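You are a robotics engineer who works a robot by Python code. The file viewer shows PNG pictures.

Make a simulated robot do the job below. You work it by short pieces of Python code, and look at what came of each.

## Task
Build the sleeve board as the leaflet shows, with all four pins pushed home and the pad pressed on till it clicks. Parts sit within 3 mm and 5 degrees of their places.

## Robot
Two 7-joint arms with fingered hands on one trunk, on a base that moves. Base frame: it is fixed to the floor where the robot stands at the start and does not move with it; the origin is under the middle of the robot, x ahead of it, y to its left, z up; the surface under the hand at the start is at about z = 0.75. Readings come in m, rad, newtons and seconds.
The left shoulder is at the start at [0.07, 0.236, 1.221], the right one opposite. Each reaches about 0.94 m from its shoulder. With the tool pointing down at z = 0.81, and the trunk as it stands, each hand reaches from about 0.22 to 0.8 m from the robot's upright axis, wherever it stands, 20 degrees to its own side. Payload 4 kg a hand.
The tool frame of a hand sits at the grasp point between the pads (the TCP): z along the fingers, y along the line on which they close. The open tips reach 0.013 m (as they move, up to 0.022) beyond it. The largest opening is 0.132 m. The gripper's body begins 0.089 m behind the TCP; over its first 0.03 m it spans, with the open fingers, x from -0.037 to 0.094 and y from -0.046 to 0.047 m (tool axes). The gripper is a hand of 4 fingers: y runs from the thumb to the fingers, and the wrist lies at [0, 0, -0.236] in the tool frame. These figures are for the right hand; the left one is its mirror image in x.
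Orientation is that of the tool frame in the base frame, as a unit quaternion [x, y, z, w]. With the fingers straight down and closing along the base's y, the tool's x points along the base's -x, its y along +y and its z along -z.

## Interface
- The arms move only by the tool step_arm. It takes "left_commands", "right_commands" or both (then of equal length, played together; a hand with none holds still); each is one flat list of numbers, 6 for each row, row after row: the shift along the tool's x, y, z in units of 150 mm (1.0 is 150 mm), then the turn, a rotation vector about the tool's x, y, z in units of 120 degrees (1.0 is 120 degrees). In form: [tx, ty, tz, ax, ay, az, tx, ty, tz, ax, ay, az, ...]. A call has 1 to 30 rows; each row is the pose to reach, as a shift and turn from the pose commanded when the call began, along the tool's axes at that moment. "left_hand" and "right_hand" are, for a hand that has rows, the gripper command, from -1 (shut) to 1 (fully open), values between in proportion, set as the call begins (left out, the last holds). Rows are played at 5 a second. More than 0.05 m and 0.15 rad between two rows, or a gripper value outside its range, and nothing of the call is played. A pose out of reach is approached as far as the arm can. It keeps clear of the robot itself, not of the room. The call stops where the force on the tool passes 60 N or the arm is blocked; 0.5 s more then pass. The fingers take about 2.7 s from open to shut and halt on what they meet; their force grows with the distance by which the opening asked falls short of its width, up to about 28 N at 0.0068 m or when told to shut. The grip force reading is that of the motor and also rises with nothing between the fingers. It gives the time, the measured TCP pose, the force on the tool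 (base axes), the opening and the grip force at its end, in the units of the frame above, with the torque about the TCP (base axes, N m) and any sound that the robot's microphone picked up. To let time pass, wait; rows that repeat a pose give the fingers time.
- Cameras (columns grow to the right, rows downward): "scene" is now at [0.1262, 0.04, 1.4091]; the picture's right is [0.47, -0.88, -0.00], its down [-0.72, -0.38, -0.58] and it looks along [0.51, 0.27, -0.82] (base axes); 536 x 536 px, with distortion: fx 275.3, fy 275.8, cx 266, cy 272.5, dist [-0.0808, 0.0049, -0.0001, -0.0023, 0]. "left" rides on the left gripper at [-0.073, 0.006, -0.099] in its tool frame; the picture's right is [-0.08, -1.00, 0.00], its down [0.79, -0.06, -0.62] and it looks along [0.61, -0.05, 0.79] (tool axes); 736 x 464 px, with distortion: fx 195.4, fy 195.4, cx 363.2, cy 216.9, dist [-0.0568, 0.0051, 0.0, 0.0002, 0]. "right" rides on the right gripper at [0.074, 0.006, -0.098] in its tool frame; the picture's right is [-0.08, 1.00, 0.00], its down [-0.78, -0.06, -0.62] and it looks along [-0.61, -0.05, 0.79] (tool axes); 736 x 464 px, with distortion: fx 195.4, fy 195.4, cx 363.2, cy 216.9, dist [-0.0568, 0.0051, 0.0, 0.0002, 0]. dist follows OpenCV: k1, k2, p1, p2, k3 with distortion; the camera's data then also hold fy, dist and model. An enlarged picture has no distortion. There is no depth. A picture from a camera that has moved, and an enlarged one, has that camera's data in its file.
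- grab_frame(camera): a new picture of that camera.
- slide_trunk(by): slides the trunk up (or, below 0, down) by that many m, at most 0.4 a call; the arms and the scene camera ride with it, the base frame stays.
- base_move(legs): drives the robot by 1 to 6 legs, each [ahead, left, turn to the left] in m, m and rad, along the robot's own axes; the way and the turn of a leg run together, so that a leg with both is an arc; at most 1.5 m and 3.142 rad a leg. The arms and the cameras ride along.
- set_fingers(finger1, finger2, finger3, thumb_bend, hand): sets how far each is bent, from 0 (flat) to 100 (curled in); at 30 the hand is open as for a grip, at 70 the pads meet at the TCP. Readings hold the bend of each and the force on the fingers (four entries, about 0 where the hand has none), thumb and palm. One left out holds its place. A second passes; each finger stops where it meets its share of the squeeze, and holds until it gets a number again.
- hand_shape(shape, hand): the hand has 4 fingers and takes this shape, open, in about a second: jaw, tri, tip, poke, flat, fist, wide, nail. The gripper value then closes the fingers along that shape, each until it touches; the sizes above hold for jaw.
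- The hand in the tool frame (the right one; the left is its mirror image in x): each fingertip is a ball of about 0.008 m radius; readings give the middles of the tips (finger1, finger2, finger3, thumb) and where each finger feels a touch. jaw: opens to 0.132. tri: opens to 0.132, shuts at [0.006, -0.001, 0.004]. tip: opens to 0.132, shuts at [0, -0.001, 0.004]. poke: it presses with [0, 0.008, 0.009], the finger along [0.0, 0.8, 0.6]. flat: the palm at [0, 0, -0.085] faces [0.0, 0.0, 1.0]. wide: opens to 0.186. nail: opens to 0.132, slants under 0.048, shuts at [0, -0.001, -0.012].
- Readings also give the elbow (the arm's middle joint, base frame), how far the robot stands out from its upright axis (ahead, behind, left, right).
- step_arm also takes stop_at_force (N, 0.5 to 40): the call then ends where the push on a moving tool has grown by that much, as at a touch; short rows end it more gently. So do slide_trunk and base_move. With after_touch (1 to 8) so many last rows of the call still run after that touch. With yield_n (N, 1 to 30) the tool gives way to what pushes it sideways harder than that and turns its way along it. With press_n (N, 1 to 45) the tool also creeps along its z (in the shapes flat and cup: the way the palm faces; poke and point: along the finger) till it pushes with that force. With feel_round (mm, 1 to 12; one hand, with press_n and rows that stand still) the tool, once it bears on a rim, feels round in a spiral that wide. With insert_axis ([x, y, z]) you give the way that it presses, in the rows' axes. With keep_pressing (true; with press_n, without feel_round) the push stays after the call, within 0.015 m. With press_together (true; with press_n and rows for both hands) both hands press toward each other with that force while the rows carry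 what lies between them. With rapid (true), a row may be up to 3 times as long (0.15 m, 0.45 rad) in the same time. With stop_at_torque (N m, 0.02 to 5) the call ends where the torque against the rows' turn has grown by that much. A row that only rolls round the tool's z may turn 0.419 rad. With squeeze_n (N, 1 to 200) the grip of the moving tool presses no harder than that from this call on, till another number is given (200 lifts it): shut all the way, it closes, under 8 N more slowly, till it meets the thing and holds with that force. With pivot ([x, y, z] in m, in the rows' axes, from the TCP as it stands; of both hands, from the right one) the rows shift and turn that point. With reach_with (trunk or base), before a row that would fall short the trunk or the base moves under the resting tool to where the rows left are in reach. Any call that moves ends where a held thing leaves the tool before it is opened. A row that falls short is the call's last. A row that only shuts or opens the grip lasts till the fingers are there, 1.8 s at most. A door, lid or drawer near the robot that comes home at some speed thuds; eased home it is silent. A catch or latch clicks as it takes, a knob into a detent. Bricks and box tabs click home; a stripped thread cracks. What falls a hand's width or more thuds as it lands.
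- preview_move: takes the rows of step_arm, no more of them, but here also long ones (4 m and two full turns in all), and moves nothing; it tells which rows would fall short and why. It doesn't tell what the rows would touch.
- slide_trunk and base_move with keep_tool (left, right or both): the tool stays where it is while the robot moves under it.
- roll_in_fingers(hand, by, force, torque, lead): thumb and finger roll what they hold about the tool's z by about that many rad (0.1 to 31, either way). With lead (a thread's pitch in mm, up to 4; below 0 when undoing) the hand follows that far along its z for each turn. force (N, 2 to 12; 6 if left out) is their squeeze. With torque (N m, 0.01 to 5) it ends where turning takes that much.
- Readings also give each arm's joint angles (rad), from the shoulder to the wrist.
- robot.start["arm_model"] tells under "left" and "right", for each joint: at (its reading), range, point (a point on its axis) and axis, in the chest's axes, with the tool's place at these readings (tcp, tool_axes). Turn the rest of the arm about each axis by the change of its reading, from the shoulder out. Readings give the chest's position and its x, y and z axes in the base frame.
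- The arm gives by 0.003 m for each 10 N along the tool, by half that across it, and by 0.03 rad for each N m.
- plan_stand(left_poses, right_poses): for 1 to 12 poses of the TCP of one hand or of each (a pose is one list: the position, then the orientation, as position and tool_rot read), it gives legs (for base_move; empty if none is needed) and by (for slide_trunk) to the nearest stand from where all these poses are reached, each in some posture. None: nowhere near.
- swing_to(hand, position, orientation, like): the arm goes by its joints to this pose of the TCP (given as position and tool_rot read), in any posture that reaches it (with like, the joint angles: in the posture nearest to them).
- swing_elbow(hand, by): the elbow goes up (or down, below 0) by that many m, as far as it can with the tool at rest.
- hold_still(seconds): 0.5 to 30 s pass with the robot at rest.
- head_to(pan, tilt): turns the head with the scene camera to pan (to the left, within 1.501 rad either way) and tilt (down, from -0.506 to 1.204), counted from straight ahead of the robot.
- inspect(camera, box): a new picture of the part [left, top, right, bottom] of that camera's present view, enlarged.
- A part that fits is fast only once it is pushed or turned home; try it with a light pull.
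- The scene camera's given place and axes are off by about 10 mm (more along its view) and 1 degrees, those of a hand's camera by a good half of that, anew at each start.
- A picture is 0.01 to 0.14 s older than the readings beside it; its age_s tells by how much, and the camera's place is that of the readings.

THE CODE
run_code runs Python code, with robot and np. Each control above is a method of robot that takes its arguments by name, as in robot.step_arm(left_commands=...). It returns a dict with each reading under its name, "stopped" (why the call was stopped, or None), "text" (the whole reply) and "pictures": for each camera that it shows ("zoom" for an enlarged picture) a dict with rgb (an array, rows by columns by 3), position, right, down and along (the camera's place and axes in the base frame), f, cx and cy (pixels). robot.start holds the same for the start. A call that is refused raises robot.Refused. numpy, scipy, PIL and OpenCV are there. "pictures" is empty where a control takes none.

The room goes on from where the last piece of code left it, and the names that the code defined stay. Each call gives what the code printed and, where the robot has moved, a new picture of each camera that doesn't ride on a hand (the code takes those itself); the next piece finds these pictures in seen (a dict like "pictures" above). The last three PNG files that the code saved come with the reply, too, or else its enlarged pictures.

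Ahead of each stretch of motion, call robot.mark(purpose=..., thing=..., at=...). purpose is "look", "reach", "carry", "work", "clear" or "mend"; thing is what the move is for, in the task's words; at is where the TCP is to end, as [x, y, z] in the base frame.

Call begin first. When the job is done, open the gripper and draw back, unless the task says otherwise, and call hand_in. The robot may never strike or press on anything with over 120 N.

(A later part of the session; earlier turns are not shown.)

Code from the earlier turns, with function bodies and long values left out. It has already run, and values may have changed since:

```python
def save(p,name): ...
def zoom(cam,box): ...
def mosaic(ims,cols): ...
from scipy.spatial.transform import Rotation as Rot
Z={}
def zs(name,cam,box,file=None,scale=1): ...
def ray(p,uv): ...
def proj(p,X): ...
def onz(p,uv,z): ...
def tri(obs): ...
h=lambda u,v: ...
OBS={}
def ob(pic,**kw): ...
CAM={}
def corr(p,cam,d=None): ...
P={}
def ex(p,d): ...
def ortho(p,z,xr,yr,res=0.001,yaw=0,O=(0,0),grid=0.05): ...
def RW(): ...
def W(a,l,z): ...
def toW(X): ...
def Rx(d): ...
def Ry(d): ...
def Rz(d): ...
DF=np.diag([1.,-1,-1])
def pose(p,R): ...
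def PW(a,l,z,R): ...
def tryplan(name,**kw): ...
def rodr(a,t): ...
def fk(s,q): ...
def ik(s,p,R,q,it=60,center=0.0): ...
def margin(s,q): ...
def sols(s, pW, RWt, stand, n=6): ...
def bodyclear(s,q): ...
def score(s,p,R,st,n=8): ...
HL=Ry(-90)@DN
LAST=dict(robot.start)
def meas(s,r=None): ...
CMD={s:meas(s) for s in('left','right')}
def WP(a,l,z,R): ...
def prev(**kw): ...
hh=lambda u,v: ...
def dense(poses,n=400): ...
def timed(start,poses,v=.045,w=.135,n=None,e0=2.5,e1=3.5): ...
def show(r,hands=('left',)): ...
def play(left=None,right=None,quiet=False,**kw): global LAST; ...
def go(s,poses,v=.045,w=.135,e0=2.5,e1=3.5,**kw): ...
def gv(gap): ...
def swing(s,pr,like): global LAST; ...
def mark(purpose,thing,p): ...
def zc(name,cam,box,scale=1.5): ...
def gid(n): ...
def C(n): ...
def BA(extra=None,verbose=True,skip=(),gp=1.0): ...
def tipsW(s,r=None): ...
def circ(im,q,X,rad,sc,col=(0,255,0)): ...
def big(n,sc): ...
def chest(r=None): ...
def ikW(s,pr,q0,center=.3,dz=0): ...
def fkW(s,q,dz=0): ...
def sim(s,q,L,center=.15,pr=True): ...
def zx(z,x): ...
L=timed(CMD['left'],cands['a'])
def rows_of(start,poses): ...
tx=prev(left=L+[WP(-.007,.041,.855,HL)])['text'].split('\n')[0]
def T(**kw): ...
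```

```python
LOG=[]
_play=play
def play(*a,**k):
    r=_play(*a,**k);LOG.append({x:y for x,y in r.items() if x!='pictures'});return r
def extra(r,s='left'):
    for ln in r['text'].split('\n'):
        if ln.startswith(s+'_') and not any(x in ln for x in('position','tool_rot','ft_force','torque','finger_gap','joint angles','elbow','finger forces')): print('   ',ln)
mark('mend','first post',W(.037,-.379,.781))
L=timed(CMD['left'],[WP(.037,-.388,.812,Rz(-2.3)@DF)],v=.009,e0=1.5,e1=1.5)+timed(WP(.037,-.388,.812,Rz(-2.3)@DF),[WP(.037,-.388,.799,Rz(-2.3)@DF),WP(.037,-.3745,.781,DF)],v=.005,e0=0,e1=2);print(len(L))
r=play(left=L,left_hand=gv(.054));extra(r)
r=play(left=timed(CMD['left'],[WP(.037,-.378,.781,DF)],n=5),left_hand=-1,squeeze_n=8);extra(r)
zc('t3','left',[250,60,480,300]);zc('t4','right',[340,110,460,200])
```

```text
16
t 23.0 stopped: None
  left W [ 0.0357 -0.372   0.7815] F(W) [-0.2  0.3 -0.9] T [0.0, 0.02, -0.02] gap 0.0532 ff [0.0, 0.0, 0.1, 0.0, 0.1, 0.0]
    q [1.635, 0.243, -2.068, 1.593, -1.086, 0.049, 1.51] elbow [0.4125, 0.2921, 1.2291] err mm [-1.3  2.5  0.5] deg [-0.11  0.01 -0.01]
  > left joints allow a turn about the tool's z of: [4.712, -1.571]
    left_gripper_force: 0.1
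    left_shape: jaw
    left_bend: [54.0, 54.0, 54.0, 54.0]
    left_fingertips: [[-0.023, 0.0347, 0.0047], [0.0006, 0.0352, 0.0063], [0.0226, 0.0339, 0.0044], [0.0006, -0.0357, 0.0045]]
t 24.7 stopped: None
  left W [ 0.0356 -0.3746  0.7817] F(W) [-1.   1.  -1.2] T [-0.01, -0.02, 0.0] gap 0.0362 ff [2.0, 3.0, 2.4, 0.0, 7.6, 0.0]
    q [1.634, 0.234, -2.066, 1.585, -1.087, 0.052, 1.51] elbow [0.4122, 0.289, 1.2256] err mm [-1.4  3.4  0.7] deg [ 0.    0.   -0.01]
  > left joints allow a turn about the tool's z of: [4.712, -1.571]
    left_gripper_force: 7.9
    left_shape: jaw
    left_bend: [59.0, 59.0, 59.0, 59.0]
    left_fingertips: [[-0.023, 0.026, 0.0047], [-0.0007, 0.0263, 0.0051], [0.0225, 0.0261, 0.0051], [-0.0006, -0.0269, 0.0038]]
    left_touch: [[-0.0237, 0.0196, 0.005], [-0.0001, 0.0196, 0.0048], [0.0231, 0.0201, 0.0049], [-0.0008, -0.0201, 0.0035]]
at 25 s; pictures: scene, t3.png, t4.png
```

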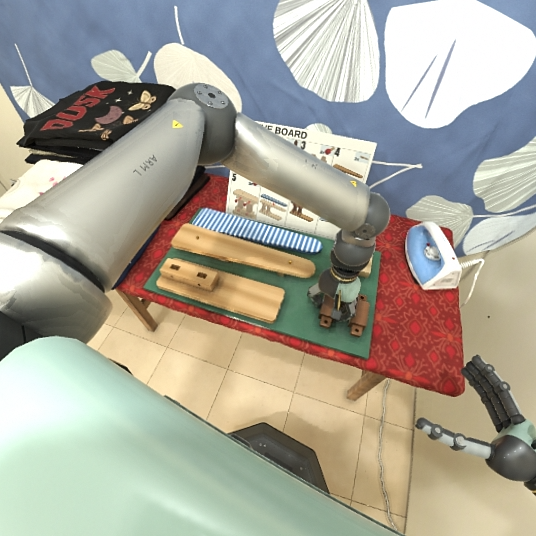

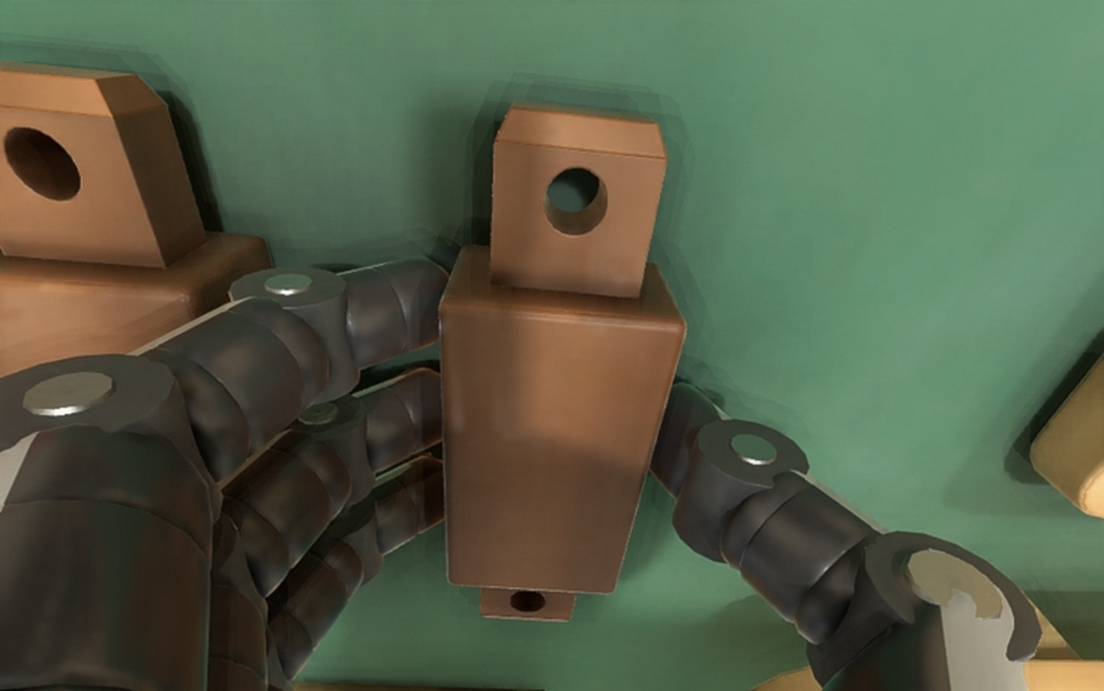

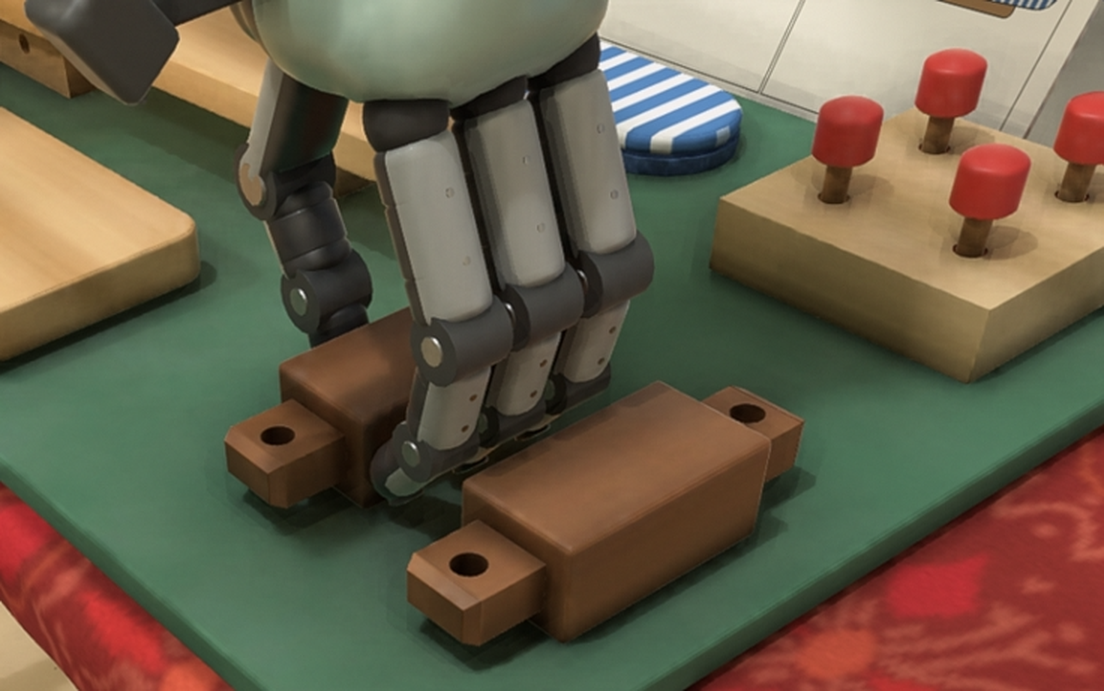

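```python
CMD['left']=WP(.0356,-.3749,.7816,DF)
mark('carry','first post',WP(-.007,.041,.857,HL)[0])
r=play(left=timed(CMD['left'],[WP(.0356,-.3749,.797,DF)],n=4,e0=1.5,e1=1));extra(r)
zc('t5','left',[250,60,480,300]);zc('t6','right',[340,110,460,200])
```

```text
t 26.0 stopped: None
  left W [ 0.035  -0.3756  0.7972] F(W) [-0.5 -0.7 -0.3] T [0.01, -0.01, -0.02] gap 0.0359 ff [2.0, 3.1, 2.5, 0.0, 7.5, 0.0]
    q [1.658, 0.244, -2.047, 1.609, -1.11, 0.065, 1.52] elbow [0.4141, 0.2932, 1.233] err mm [-0.6 -0.7  0.2] deg [-0.11  0.01 -0.01]
  > left joints allow a turn about the tool's z of: [4.712, -1.571]
    left_gripper_force: 8.1
    left_shape: jaw
    left_bend: [59.0, 59.0, 59.0, 59.0]
    left_fingertips: [[-0.023, 0.026, 0.0047], [-0.0007, 0.0263, 0.0051], [0.0225, 0.0261, 0.0051], [0.0002, -0.0275, 0.0048]]
    left_touch: [[-0.0231, 0.0197, 0.0053], [-0.0002, 0.0195, 0.0042], [0.0223, 0.0203, 0.0053], [-0.0004, -0.0199, 0.0043]]
at 26 s; pictures: scene, t5.png, t6.png
```

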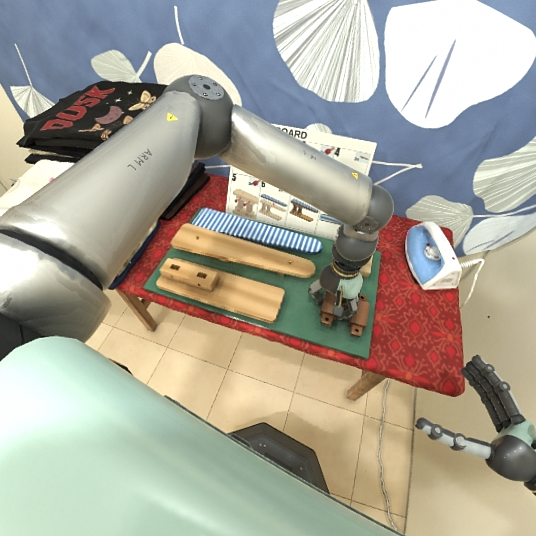

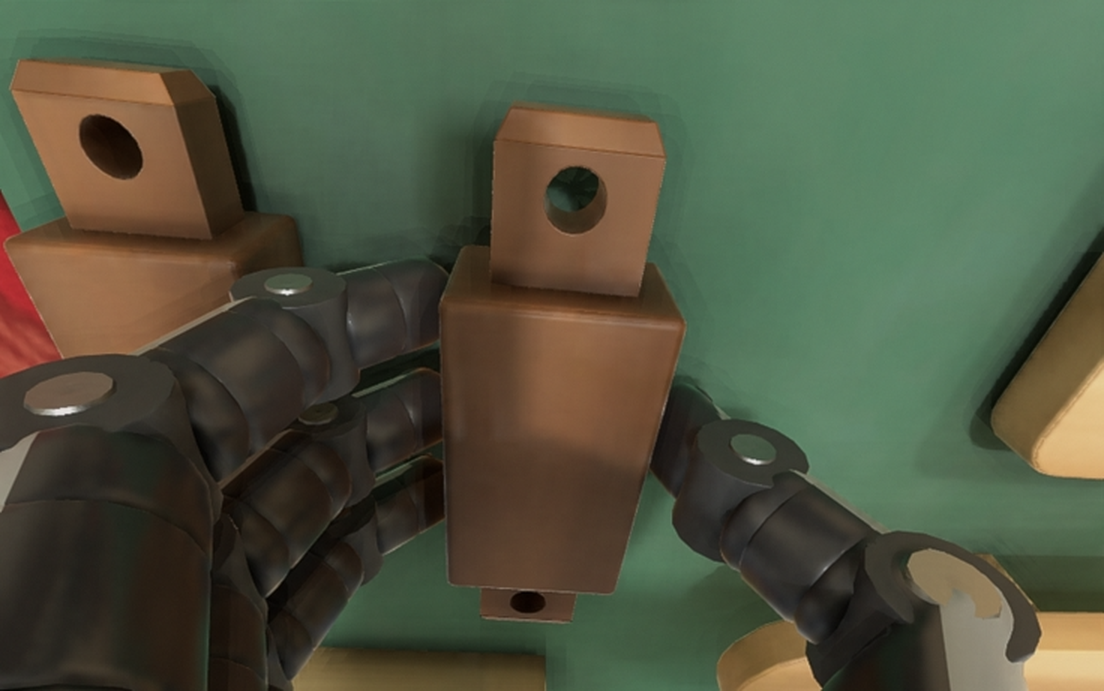

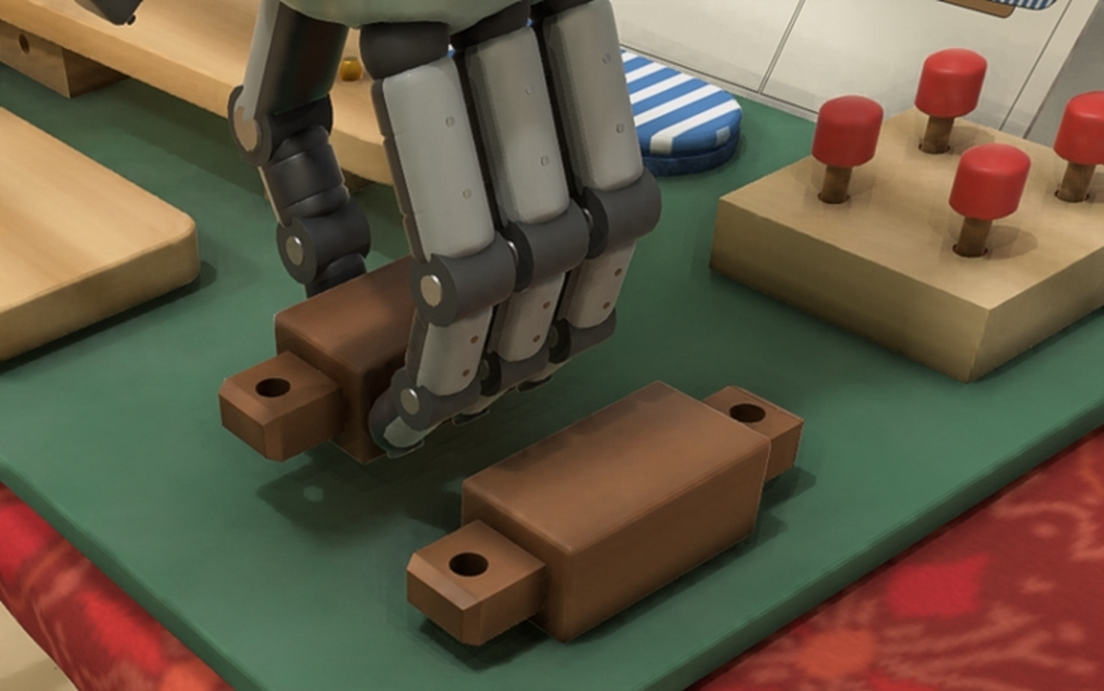

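```python
def carrypath(hov):
    return [WP(.035,-.375,.845,DF),WP(.03,-.33,.91,zx([.1,-.8,-.6],[.75,.3,-.55])),WP(.01,toW(hov[0])[1]-.21,.93,zx([.65,-.72,-.15],[.1,.15,-1])),WP(-.004,toW(hov[0])[1]-.02,.92,zx([1,-.1,0],[0,0,-1])),hov]
hov=WP(-.004,.040,.897,HL)
L=timed(CMD['left'],carrypath(hov));print(len(L))
tx=prev(left=L[:30])['text'].split('\n')[0];print(tx)
if tx.startswith('every'):
    r=play(left=L);extra(r)
    zc('t5','left',[250,60,480,300]);zc('t6','right',[250,50,345,135]);zc('t7','scene',[135,225,225,315],2)
```

```text
29
every row is in reach
t 33.7 stopped: None
  left W [-0.0026  0.0385  0.8959] F(W) [ 0.8  0.6 -0.3] T [0.01, 0.01, -0.01] gap 0.0364 ff [2.6, 2.5, 2.6, 0.1, 7.8, 0.0]
    q [-0.593, 1.309, -0.778, 2.08, 1.422, -0.096, 2.426] elbow [0.0257, 0.566, 1.1181] err mm [ 1.4 -1.5 -1.1] deg [-0.43 -0.29 -0.02]
  > left joints allow a turn about the tool's z of: [5.411, -0.524]
    left_gripper_force: 7.7
    left_shape: jaw
    left_bend: [59.0, 59.0, 59.0, 59.0]
    left_fingertips: [[-0.023, 0.026, 0.0047], [-0.0007, 0.0263, 0.0051], [0.0225, 0.0261, 0.0051], [0.0002, -0.0275, 0.0048]]
    left_touch: [[-0.0232, 0.0186, 0.0047], [0.0001, 0.0194, 0.0051], [0.0232, 0.02, 0.0049], [0.0008, -0.0214, 0.0043]]
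at 34 s; pictures: scene, t5.png, t6.png, t7.png
```

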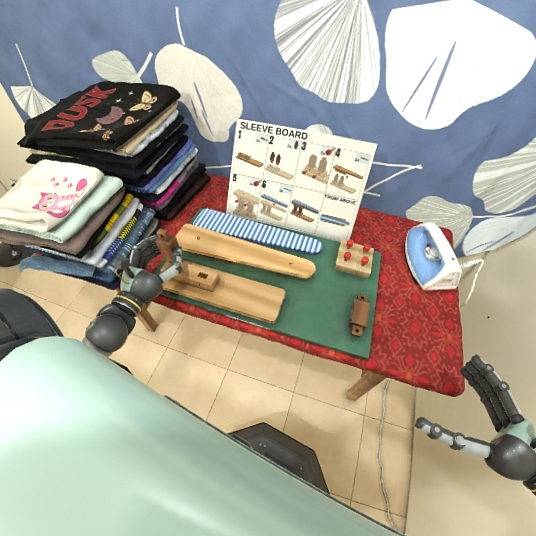

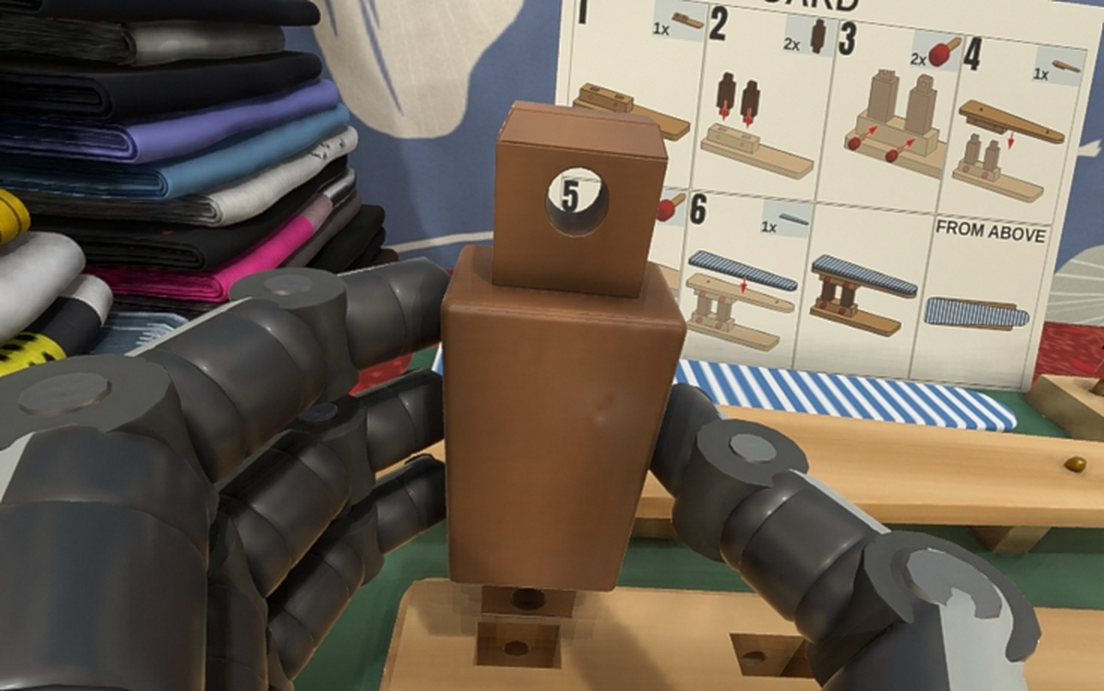

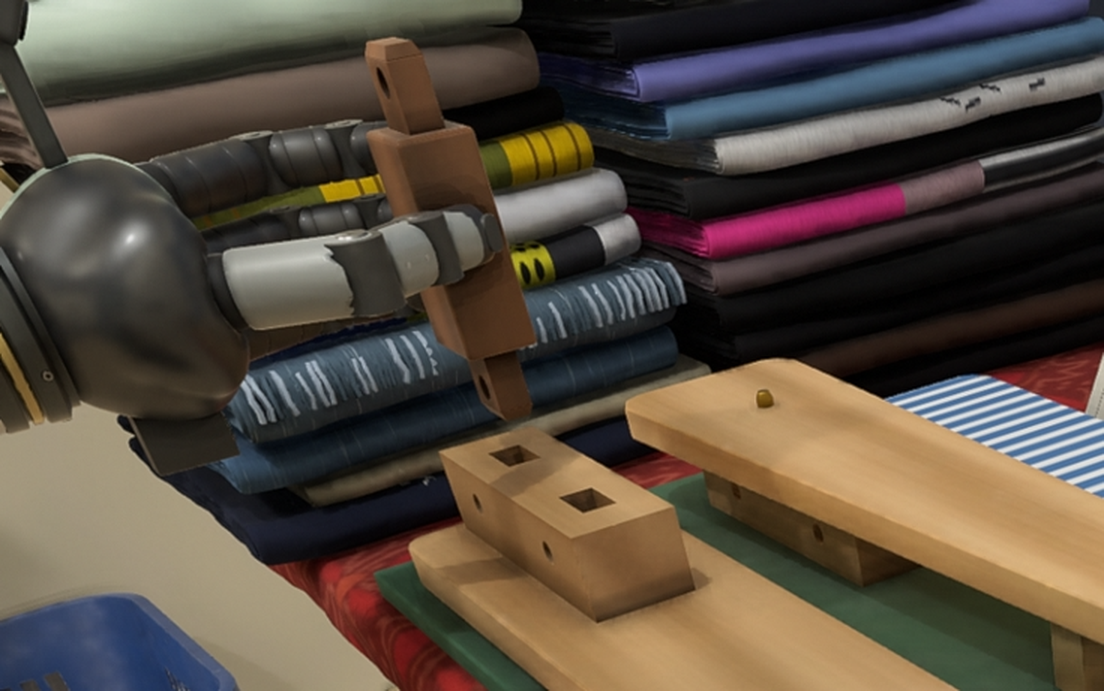

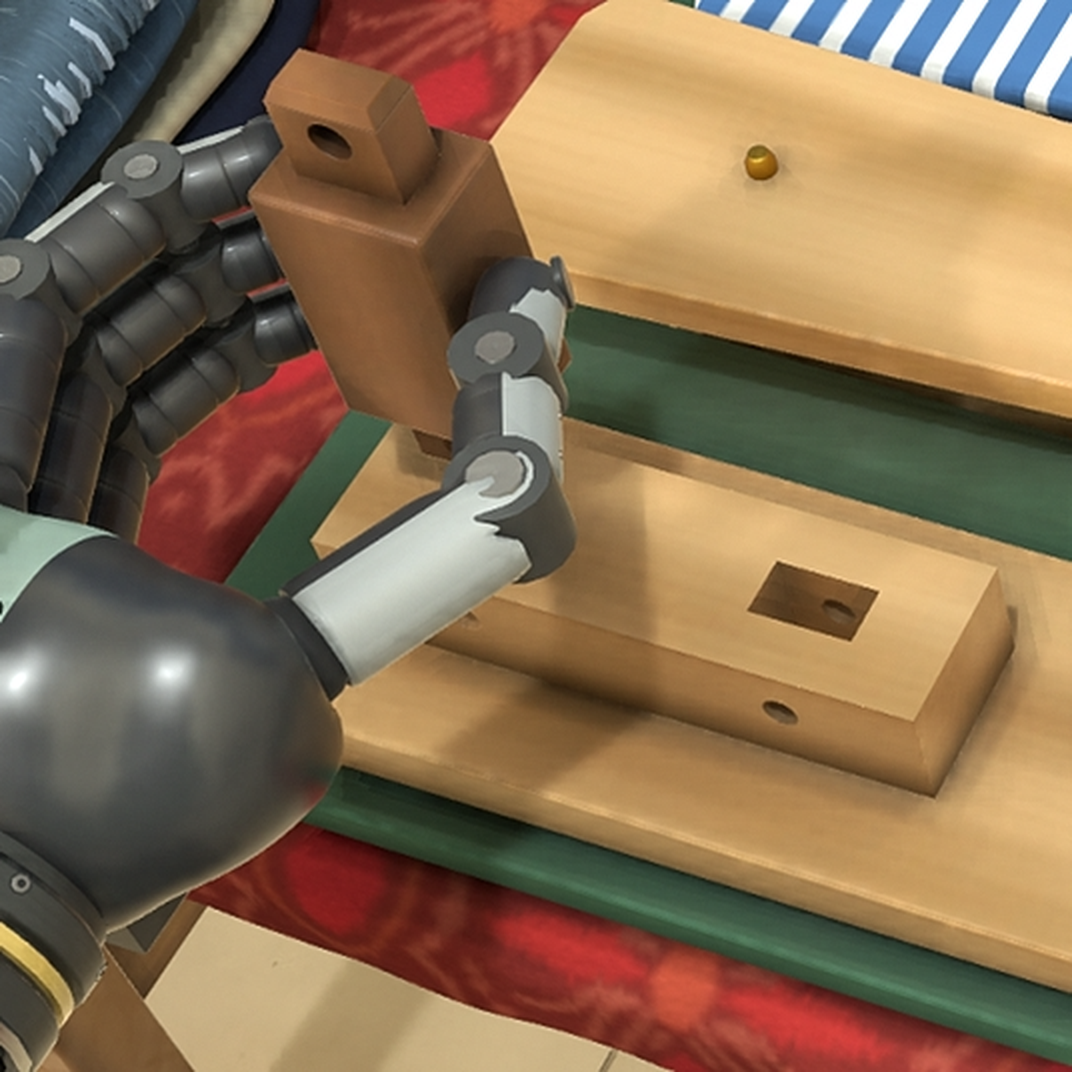

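```python
zc('u1','left',[305,255,465,345]);zc('u2','right',[275,58,325,122]);print({k:((proj(C('u1'),X)+.5)*1.5-.5).round().tolist() for k,X in P.items() if (0<proj(C('u1'),X)).all() and (proj(C('u1'),X)<[736,461]).all()})
```

```text
{'bFL': [70.0, 54.0], 'm1NL': [216.0, 254.0], 'm1NR': [423.0, 266.0], 'm1FR': [421.0, 163.0], 'm1FL': [229.0, 155.0], 'm2NL': [867.0, 285.0], 'm2NR': [1067.0, 294.0], 'm2FR': [1022.0, 193.0], 'm2FL': [836.0, 184.0], 'h1': [308.0, 441.0], 'h2': [966.0, 465.0], 'bbFR': [1047.0, 236.0]}
at 34 s; pictures: u1.png, u2.png
```

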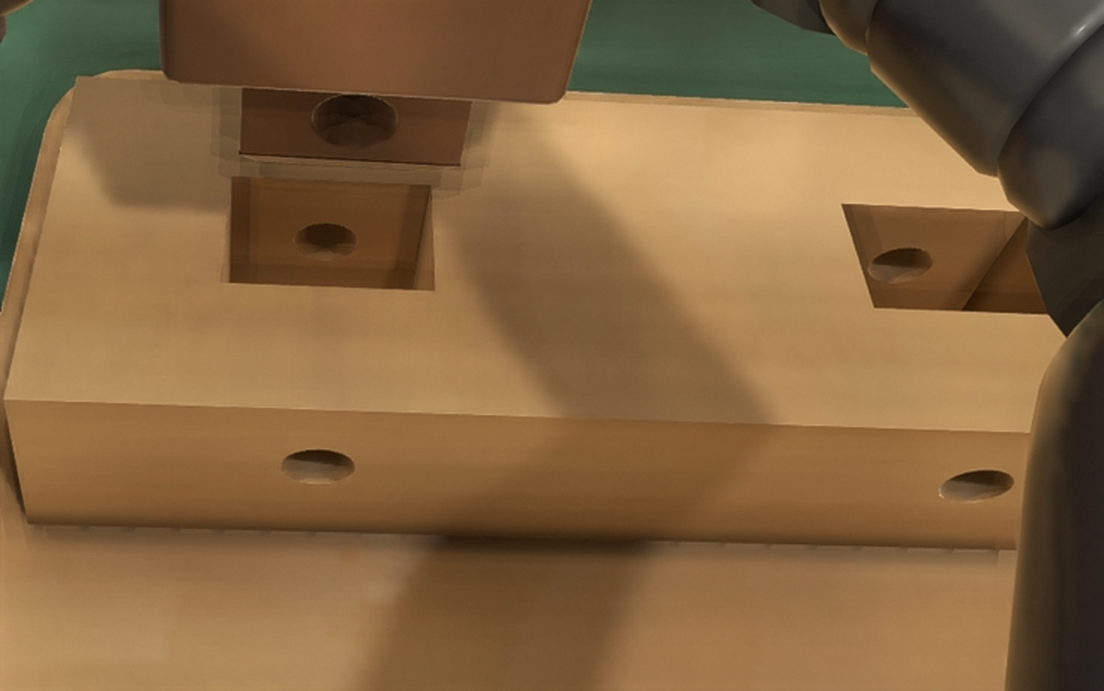

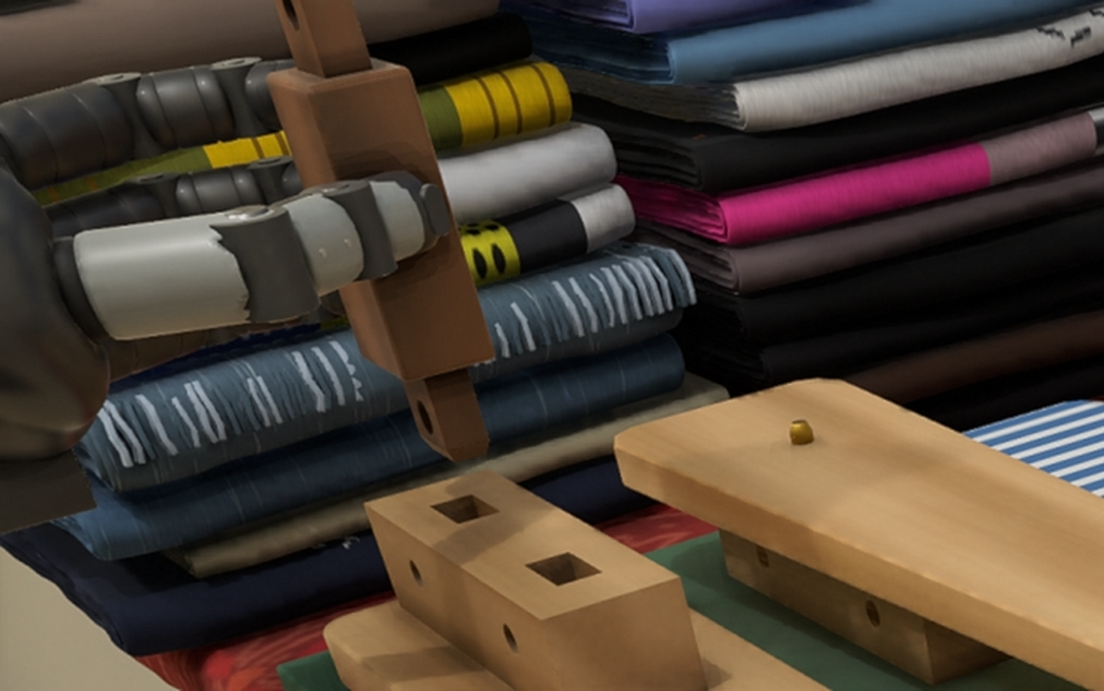

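```python
for a_,b_ in(('t5','u3'),('t6','u4'),('t7','u5')): Z[b_]=Z[a_];CAM[b_]=CAM[a_]
ob('u1',bFL=hh(77,77),bNL=hh(5,400),m1NL=hh(221,283),m1NR=hh(435,291),m1FR=hh(432,185),m1FL=hh(232,177),m2NL=hh(874,307),m2FL=hh(841,204),h1=hh(318,466),h2=hh(976,486),tLo=hh(355,120))
ob('u2',bNL=hh(364,501),bNR=hh(541,620),bFR=hh(680,576),m1NL=hh(430,506),m1NR=hh(457,524),m1FR=hh(499,512),m1FL=hh(470,494),m2NL=hh(526,565),m2NR=hh(557,586),m2FR=hh(601,572),m2FL=hh(567,552),h1=hh(416,571),h2=hh(510,637),st1=hh(800,423),tLo=hh(424,417))
ob('u3',tHi=hh(577,201));ob('u4',tHi=hh(382,82))
ob('u5',tHi=h(329,141),m2NL=h(748,610),m2NR=h(851,640),m2FR=h(879,591),m2FL=h(778,561),h2=h(780,712),bNR=h(914,721),bFR=h(996,567),bbNR=h(934,796),st1=h(760,152))
BA(ex,verbose=False)
for k in['m1NL','m1NR','m1FR','m1FL','m2NL','m2FR','h1','h2','tLo','tHi','An','Af','pNL','st1','st2']: print(k,(toW(P[k])*1000).round(1),{n:round(float(np.linalg.norm(proj(C(n),P[k])-uv)),1) for n,uv in OBS[k].items()})
```

```text
scene [-0.9696 -3.7308 13.97  ] [ 0.5006  0.5518 -0.3139]
left [-0.8142  0.9169 13.3294] [-0.4608  0.6088 -0.0314]
right [-3.3639  6.4135 12.2262] [0.2459 0.0582 0.0994]
   left [-0.3 -0.1 -0.2] [-0.01  0.02  0.06]
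   left [-0.5 -0.  -0.2] [-0.01 -0.03 -0.01]
   left [0.6 0.2 0.2] [ 0.01  0.03 -0.09]
   left [ 0.3 -0.   0.2] [-0.01  0.    0.03]
   right [ 0.2 -0.   0.3] [ 0.03 -0.02  0.03]
   right [-0.   0.1  0.1] [-0.03  0.07 -0.03]
   right [-0.2 -0.  -0.3] [ 0.01 -0.04  0.  ]
   scene [ 0.1 -0.   0.1] [-0.    0.   -0.01]
   scene [ 0. -0.  0.] [ 0.01 -0.03 -0.02]
   scene [-0.1  0.  -0.1] [0.   0.03 0.03]
m1NL [ -7.8  52.1 814.8] {'s1': 0.8, 'r2': 0.8, 'l1': 1.0, 'r4': 0.4, 'u1': 0.5, 'u2': 0.1}
m1NR [ -8.   26.6 815.2] {'s1': 0.2, 'r2': 0.9, 'l1': 0.7, 'l6': 0.5, 'r4': 0.5, 'u1': 0.4, 'u2': 0.7}
m1FR [  6.6  26.6 815.2] {'s1': 0.4, 'r2': 1.2, 'l1': 0.3, 'l6': 0.5, 'r4': 0.1, 'u1': 0.6, 'u2': 1.3}
m1FL [  6.5  52.1 815. ] {'s1': 0.3, 'r2': 1.3, 'l1': 0.9, 'l6': 0.6, 'r4': 0.9, 'u1': 0.7, 'u2': 0.8}
m2NL [ -7.6 -27.8 815.1] {'s1': 0.7, 'r2': 0.4, 'l1': 0.4, 'l6': 0.5, 'r4': 0.4, 'u1': 0.2, 'u2': 1.5, 'u5': 0.1}
m2FR [  6.8 -53.1 815.1] {'s1': 0.3, 'r2': 1.2, 'l1': 0.7, 'l6': 0.7, 'r4': 0.8, 'u2': 0.5, 'u5': 0.2}
h1 [-22.7  39.2 801.5] {'s1': 0.3, 'r2': 0.5, 'r4': 0.2, 'u1': 0.1, 'u2': 1.2}
h2 [-22.3 -40.4 801.3] {'s1': 0.3, 'r2': 0.5, 'r4': 0.2, 'u1': 0.0, 'u2': 0.9, 'u5': 0.3}
tLo [ -4.1  38.1 842.1] {'u1': 0.3, 'u2': 0.8}
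tHi [ -5.3  37.5 940.4] {'u3': 0.4, 'u4': 0.6, 'u5': 0.7}
An [  -8.2 -379.8  784.1] {'s2': 0.4, 'l2': 0.3, 'r1': 0.7, 'l5': 0.4, 'r5': 0.3, 's6': 0.2, 't1': 0.4}
Af [  90.  -379.6  784. ] {'s2': 0.7, 'l2': 0.3, 'r1': 1.2, 'l5': 0.6, 'r5': 0.4, 's6': 0.8, 't1': 0.4}
pNL [ 200.2 -389.1  813. ] {'s2': 1.2, 'r1': 1.2, 'l7': 0.3, 'r5': 0.9}
st1 [119.6  35.  813.3] {'s1': 0.7, 'r2': 3.6, 'l1': 0.1, 'r4': 0.6, 'u2': 0.5, 'u5': 0.7}
st2 [ 120.6 -244.5  813.3] {'l1': 0.6, 's2': 0.9, 'l2': 0.4, 'r4': 0.1, 'r5': 0.4}
at 34 s; pictures: none, as the robot has not moved
```

```python
e1_,e2_=[toW(onz(C('u1'),hh(*uv),.8325)) for uv in[(240,153),(461,165)]];print(e1_,e2_,np.degrees(np.arctan2(e2_[0]-e1_[0],e1_[1]-e2_[1])))
f1,f2=[toW(onz(C('u1'),hh(*uv),.8565)) for uv in[(180,81),(555,103)]];yw=np.degrees(np.arctan2(f2[0]-f1[0],f1[1]-f2[1]));print(f1,f2,yw)
def shifted(s,d,Rw=np.eye(3),piv=None,base=None):
    p,R=base or CMD[s];Rb=RW()@Rw@RW().T;c=p if piv is None else W(*piv)
    return (c+Rb@(p-c)+RW()@np.array(d,float),Rb@R)
pv=toW(P['tLo'])+[.007,0,0];Rc=Rz(float(np.clip(-yw,-1.5,1.5)))@Ry(.6)@Rx(-.3)
a1=shifted('left',(-.0036,.0013,-.009),Rc,pv);a2=shifted('left',(-.0036,.0013,-.0435),Rc,pv)
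mark('carry','first post',a2[0])
L=timed(CMD['left'],[a1],n=3,e0=1,e1=0)+timed(a1,[a2],v=.004,e0=0,e1=1.5)
r=play(left=L,stop_at_force=4);extra(r)
zc('t5','left',[250,60,480,330]);zc('t6','right',[275,58,325,122])
```

```text
[-0.0022  0.0506  0.8325] [-0.0023  0.0252  0.8325] -0.4006678045496625
[-0.0113  0.0559  0.8565] [-0.0116  0.0191  0.8565] -0.5066229530496326
t 37.2 stopped: stopped in row 13 (left hand): the force on the tool changed by as much as was asked; the commanded pose now lies on the row's line, as far along as the tool got
  left W [-0.0057  0.0403  0.8554] F(W) [ 0.6  0.4 -0.2] T [0.0, 0.01, 0.02] gap 0.0365 ff [2.6, 2.6, 2.6, 0.0, 7.6, 0.0]
    q [-0.712, 1.133, -0.562, 1.977, 1.25, 0.002, 2.431] elbow [-0.0169, 0.5407, 1.0816] err mm [ 1.4 -1.2  1.8] deg [-0.24 -0.23 -0.53]
  > left joints allow a turn about the tool's z of: [5.411, -0.524]
  > stopped in row 13 (left hand): the force on the tool changed by as much as was asked; the commanded pose now lies on the row's line, as far along as the tool got
    left_gripper_force: 8.5
    left_shape: jaw
    left_bend: [59.0, 59.0, 59.0, 59.0]
    left_fingertips: [[-0.023, 0.026, 0.0047], [-0.0007, 0.0263, 0.0051], [0.0225, 0.0261, 0.0051], [0.0002, -0.0275, 0.0048]]
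    left_touch: [[-0.0231, 0.0194, 0.0051], [0.0, 0.0203, 0.0051], [0.0237, 0.0199, 0.0057], [0.0, -0.0198, 0.0042]]
at 37 s; pictures: scene, t5.png, t6.png
```

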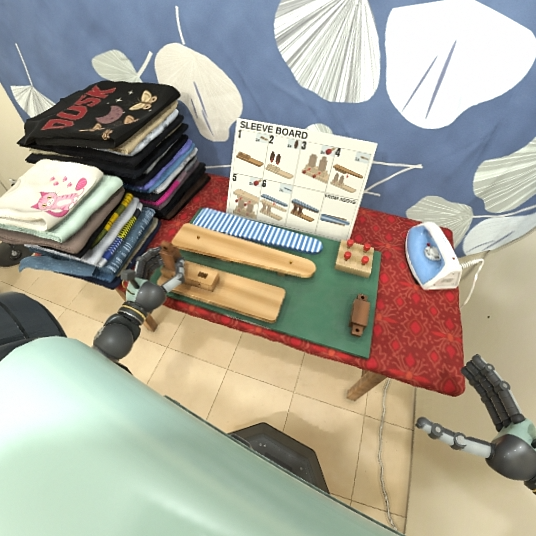

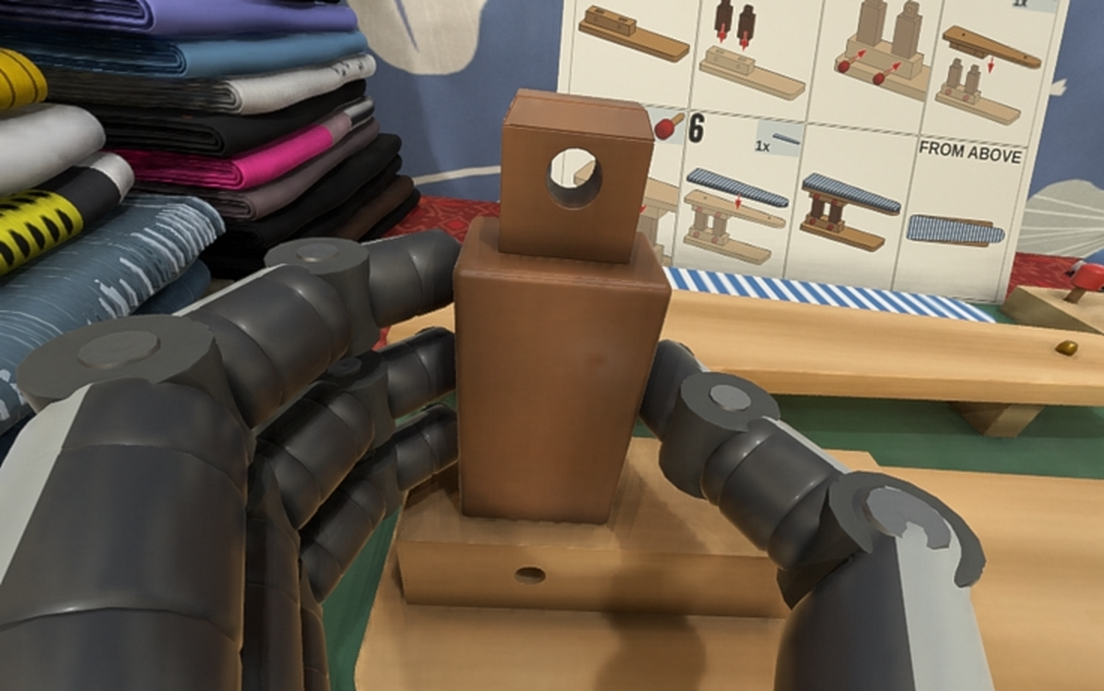

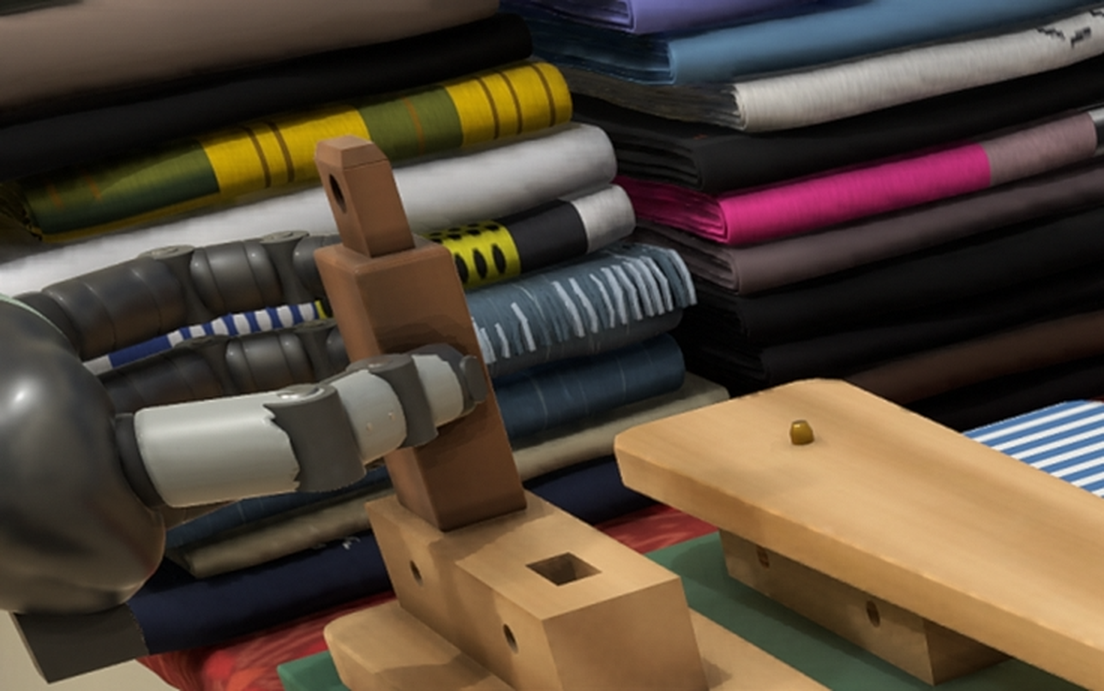

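```python
print('upper hole',T(t5=hh(574,178),t6=hh(336,193)))
bn=T(t8=hh(341,148),t9=hh(454,544),t10=h(748,907))[0];bf=T(t9=hh(769,374),t10=h(816,474))[0];cB=(bn+bf)/2;print(cB)
mark('clear','first post',W(-.06,.035,.885))
p0=CMD['left']
L=[p0,p0]+timed(p0,[WP(-.035,.040,.865,HL),WP(-.065,.03,.89,zx([1,-.08,0],[0,0,-1]))],v=.02,e0=1.5,e1=1.5)
r=play(left=L,left_hand=gv(.062));
gB=WP(cB[0]-.004,cB[1]-.001,.781,DF)
path=[WP(-.045,-.17,.93,zx([.65,-.72,-.15],[.1,.15,-1])),WP(.03,-.37,.91,zx([.1,-.8,-.6],[.75,.3,-.55])),WP(cB[0]-.004,cB[1]-.001,.835,DF)]
L=timed(CMD['left'],path,w=.14);print(len(L),prev(left=L[:30])['text'].split('\n')[0])
zc('t5','left',[250,60,480,330])
```

```text
upper hole (array([-0.0084,  0.0395,  0.9005]), array([0.3, 0.3]))
[ 0.042  -0.4524  0.7844]
t 40.2 stopped: None
  left W [-0.0663  0.0302  0.8897] F(W) [ 0.7 -0.1  0.2] T [-0.02, -0.03, 0.01] gap 0.0625 ff [0.1, 0.0, 0.0, 0.0, 0.1, 0.0]
    q [-0.974, 1.23, -0.52, 2.117, 1.401, 0.119, 2.395] elbow [-0.0212, 0.5573, 1.1243] err mm [-1.3  0.2 -0.3] deg [ 0.39 -0.13  0.66]
  > left joints allow a turn about the tool's z of: [5.411, -0.524]
26 every row is in reach
at 40 s; pictures: scene, t5.png
```

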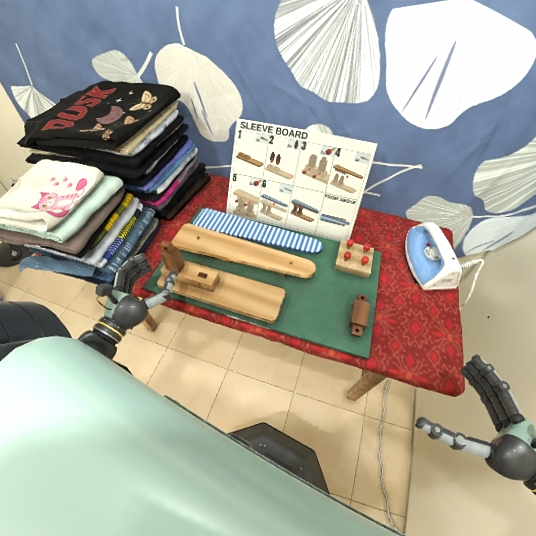

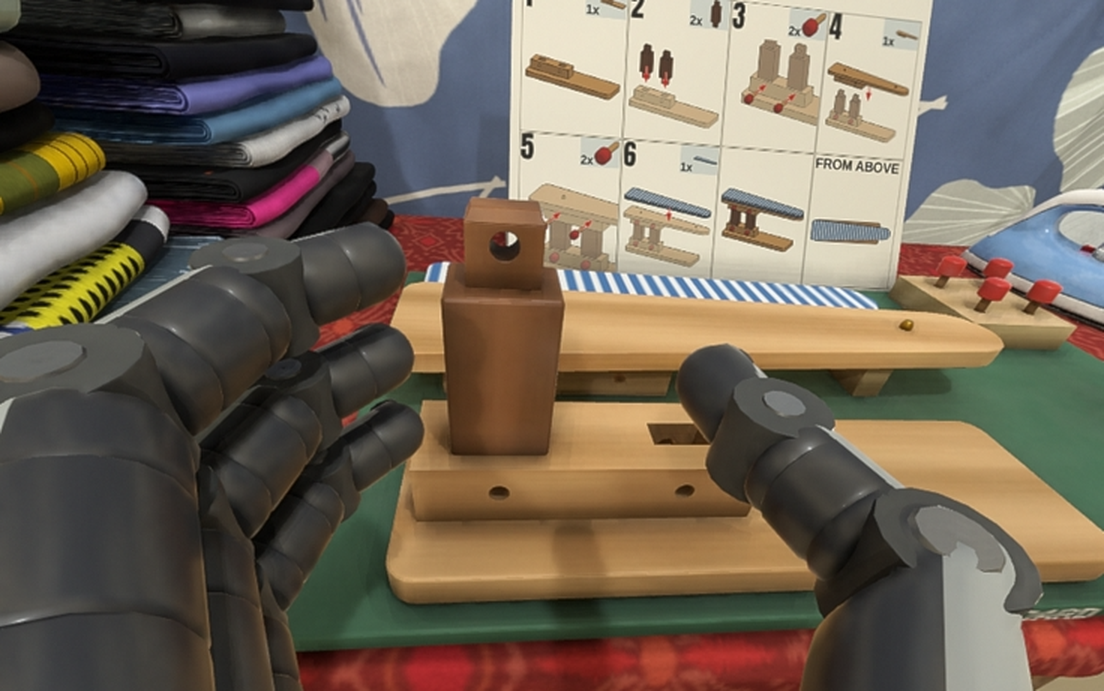

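```python
zc('u6','left',[325,160,465,260])
def handpts(gap=.06,side='left',tip=False):
    g=gap/2+.008;S=[]
    for x in(-.023,0,.023):
        gg=.103 if(tip and x!=0) else g
        if gg>.09: S+=[(x,gg,-.013,.009),(x,.087,-.035,.011),(x,.06,-.06,.012),(x,.035,-.08,.012)]
        else: S+=[(x,gg,.005,.008),(x,gg+.012,-.012,.011),(x,max(.05,gg+.012),-.037,.012),(x,.045,-.06,.011),(x,.035,-.08,.012)]
    S+=[(0,-g,.004,.008),(0,-g-.012,-.012,.011),(0,-max(.05,g+.012),-.037,.013),(0,-.04,-.07,.012)]
    sg=-1 if side=='left' else 1
    S+=[(0,0,-.115,.047),(0,0,-.17,.042),(0,0,-.236,.05),(sg*.076,.006,-.105,.02),(-sg*.032,.02,-.115,.018)]
    return np.array(S)
def clear(L,boxes,**k):
    H=handpts(**k);res={}
    for nm,(lo,hi) in boxes.items():
        best=(9,0,0)
        for i,(p,R) in enumerate(L):
            X=toW(H[:,:3]@R.T+p);d=np.linalg.norm(np.maximum(np.maximum(np.array(lo)-X,X-np.array(hi)),0),axis=1)-H[:,3]
            if d.min()<best[0]: best=(round(float(d.min()),4),i,int(d.argmin()))
        res[nm]=best
    return res
BOX={'post1':((-.016,.019,.815),(.015,.06,.915)),'block':((-.023,-.076,.784),(.022,.075,.816)),'plate':((-.051,-.256,.76),(.05,.086,.785)),'board':((.072,-.316,.79),(.168,.107,.81)),
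 'pins':((.175,-.467,.76),(.277,-.365,.815)),'iron':((.15,-.73,.75),(.45,-.555,.88)),'stack':((-.11,.19,.75),(.5,.6,1.05)),'table':((-.087,-.73,.6),(.5,.6,.762))}
print(clear(L,BOX,gap=.062))
```

```text
{'post1': (0.0275, 1, 5), 'block': (0.0546, 0, 10), 'plate': (0.0759, 0, 11), 'board': (0.0872, 21, 16), 'pins': (0.1082, 22, 10), 'iron': (0.0904, 24, 12), 'stack': (0.1011, 0, 12), 'table': (0.06, 25, 0)}
at 40 s; pictures: u6.png
```

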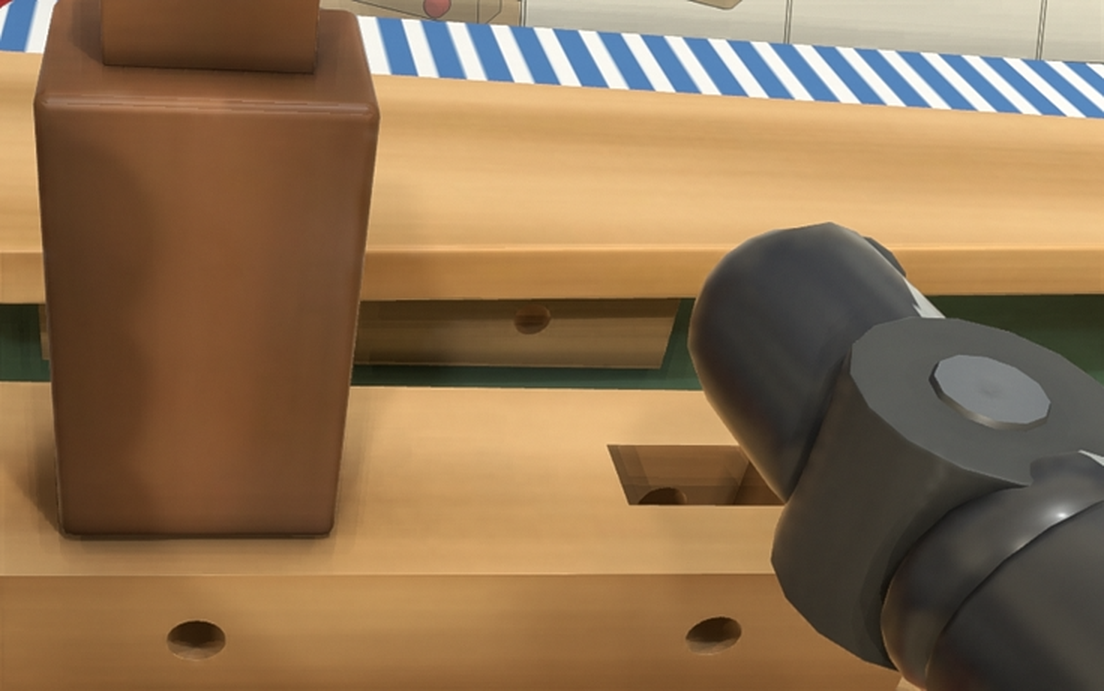

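```python
Z['u7']=Z['t5'];CAM['u7']='left'
ob('u6',h1=hh(196,640),h2=hh(714,636),m2FL=hh(607,445),m2NL=hh(629,504),uh2=hh(532,319),ubNR=hh(661,368))
ob('u7',st2=hh(908,322))
mark('reach','second post',gB[0])
r=play(left=L);print(r['chest position'])
zc('v1','left',[280,70,460,270])
```

```text
t 46.4 stopped: None
  left W [ 0.0424 -0.4531  0.834 ] F(W) [ 0.1 -0.4 -0.2] T [0.01, 0.02, -0.01] gap 0.0625 ff [0.0, 0.1, 0.0, 0.0, 0.0, 0.0]
    q [1.552, 0.082, -1.773, 1.363, -1.37, 0.021, 1.454] elbow [0.4207, 0.2326, 1.2068] err mm [ 4.4  0.3 -1. ] deg [0.24 0.1  0.57]
  > left joints allow a turn about the tool's z of: [4.887, -1.571]
[0.0021, -0.0011, 1.2193]
at 46 s; pictures: scene, v1.png
```

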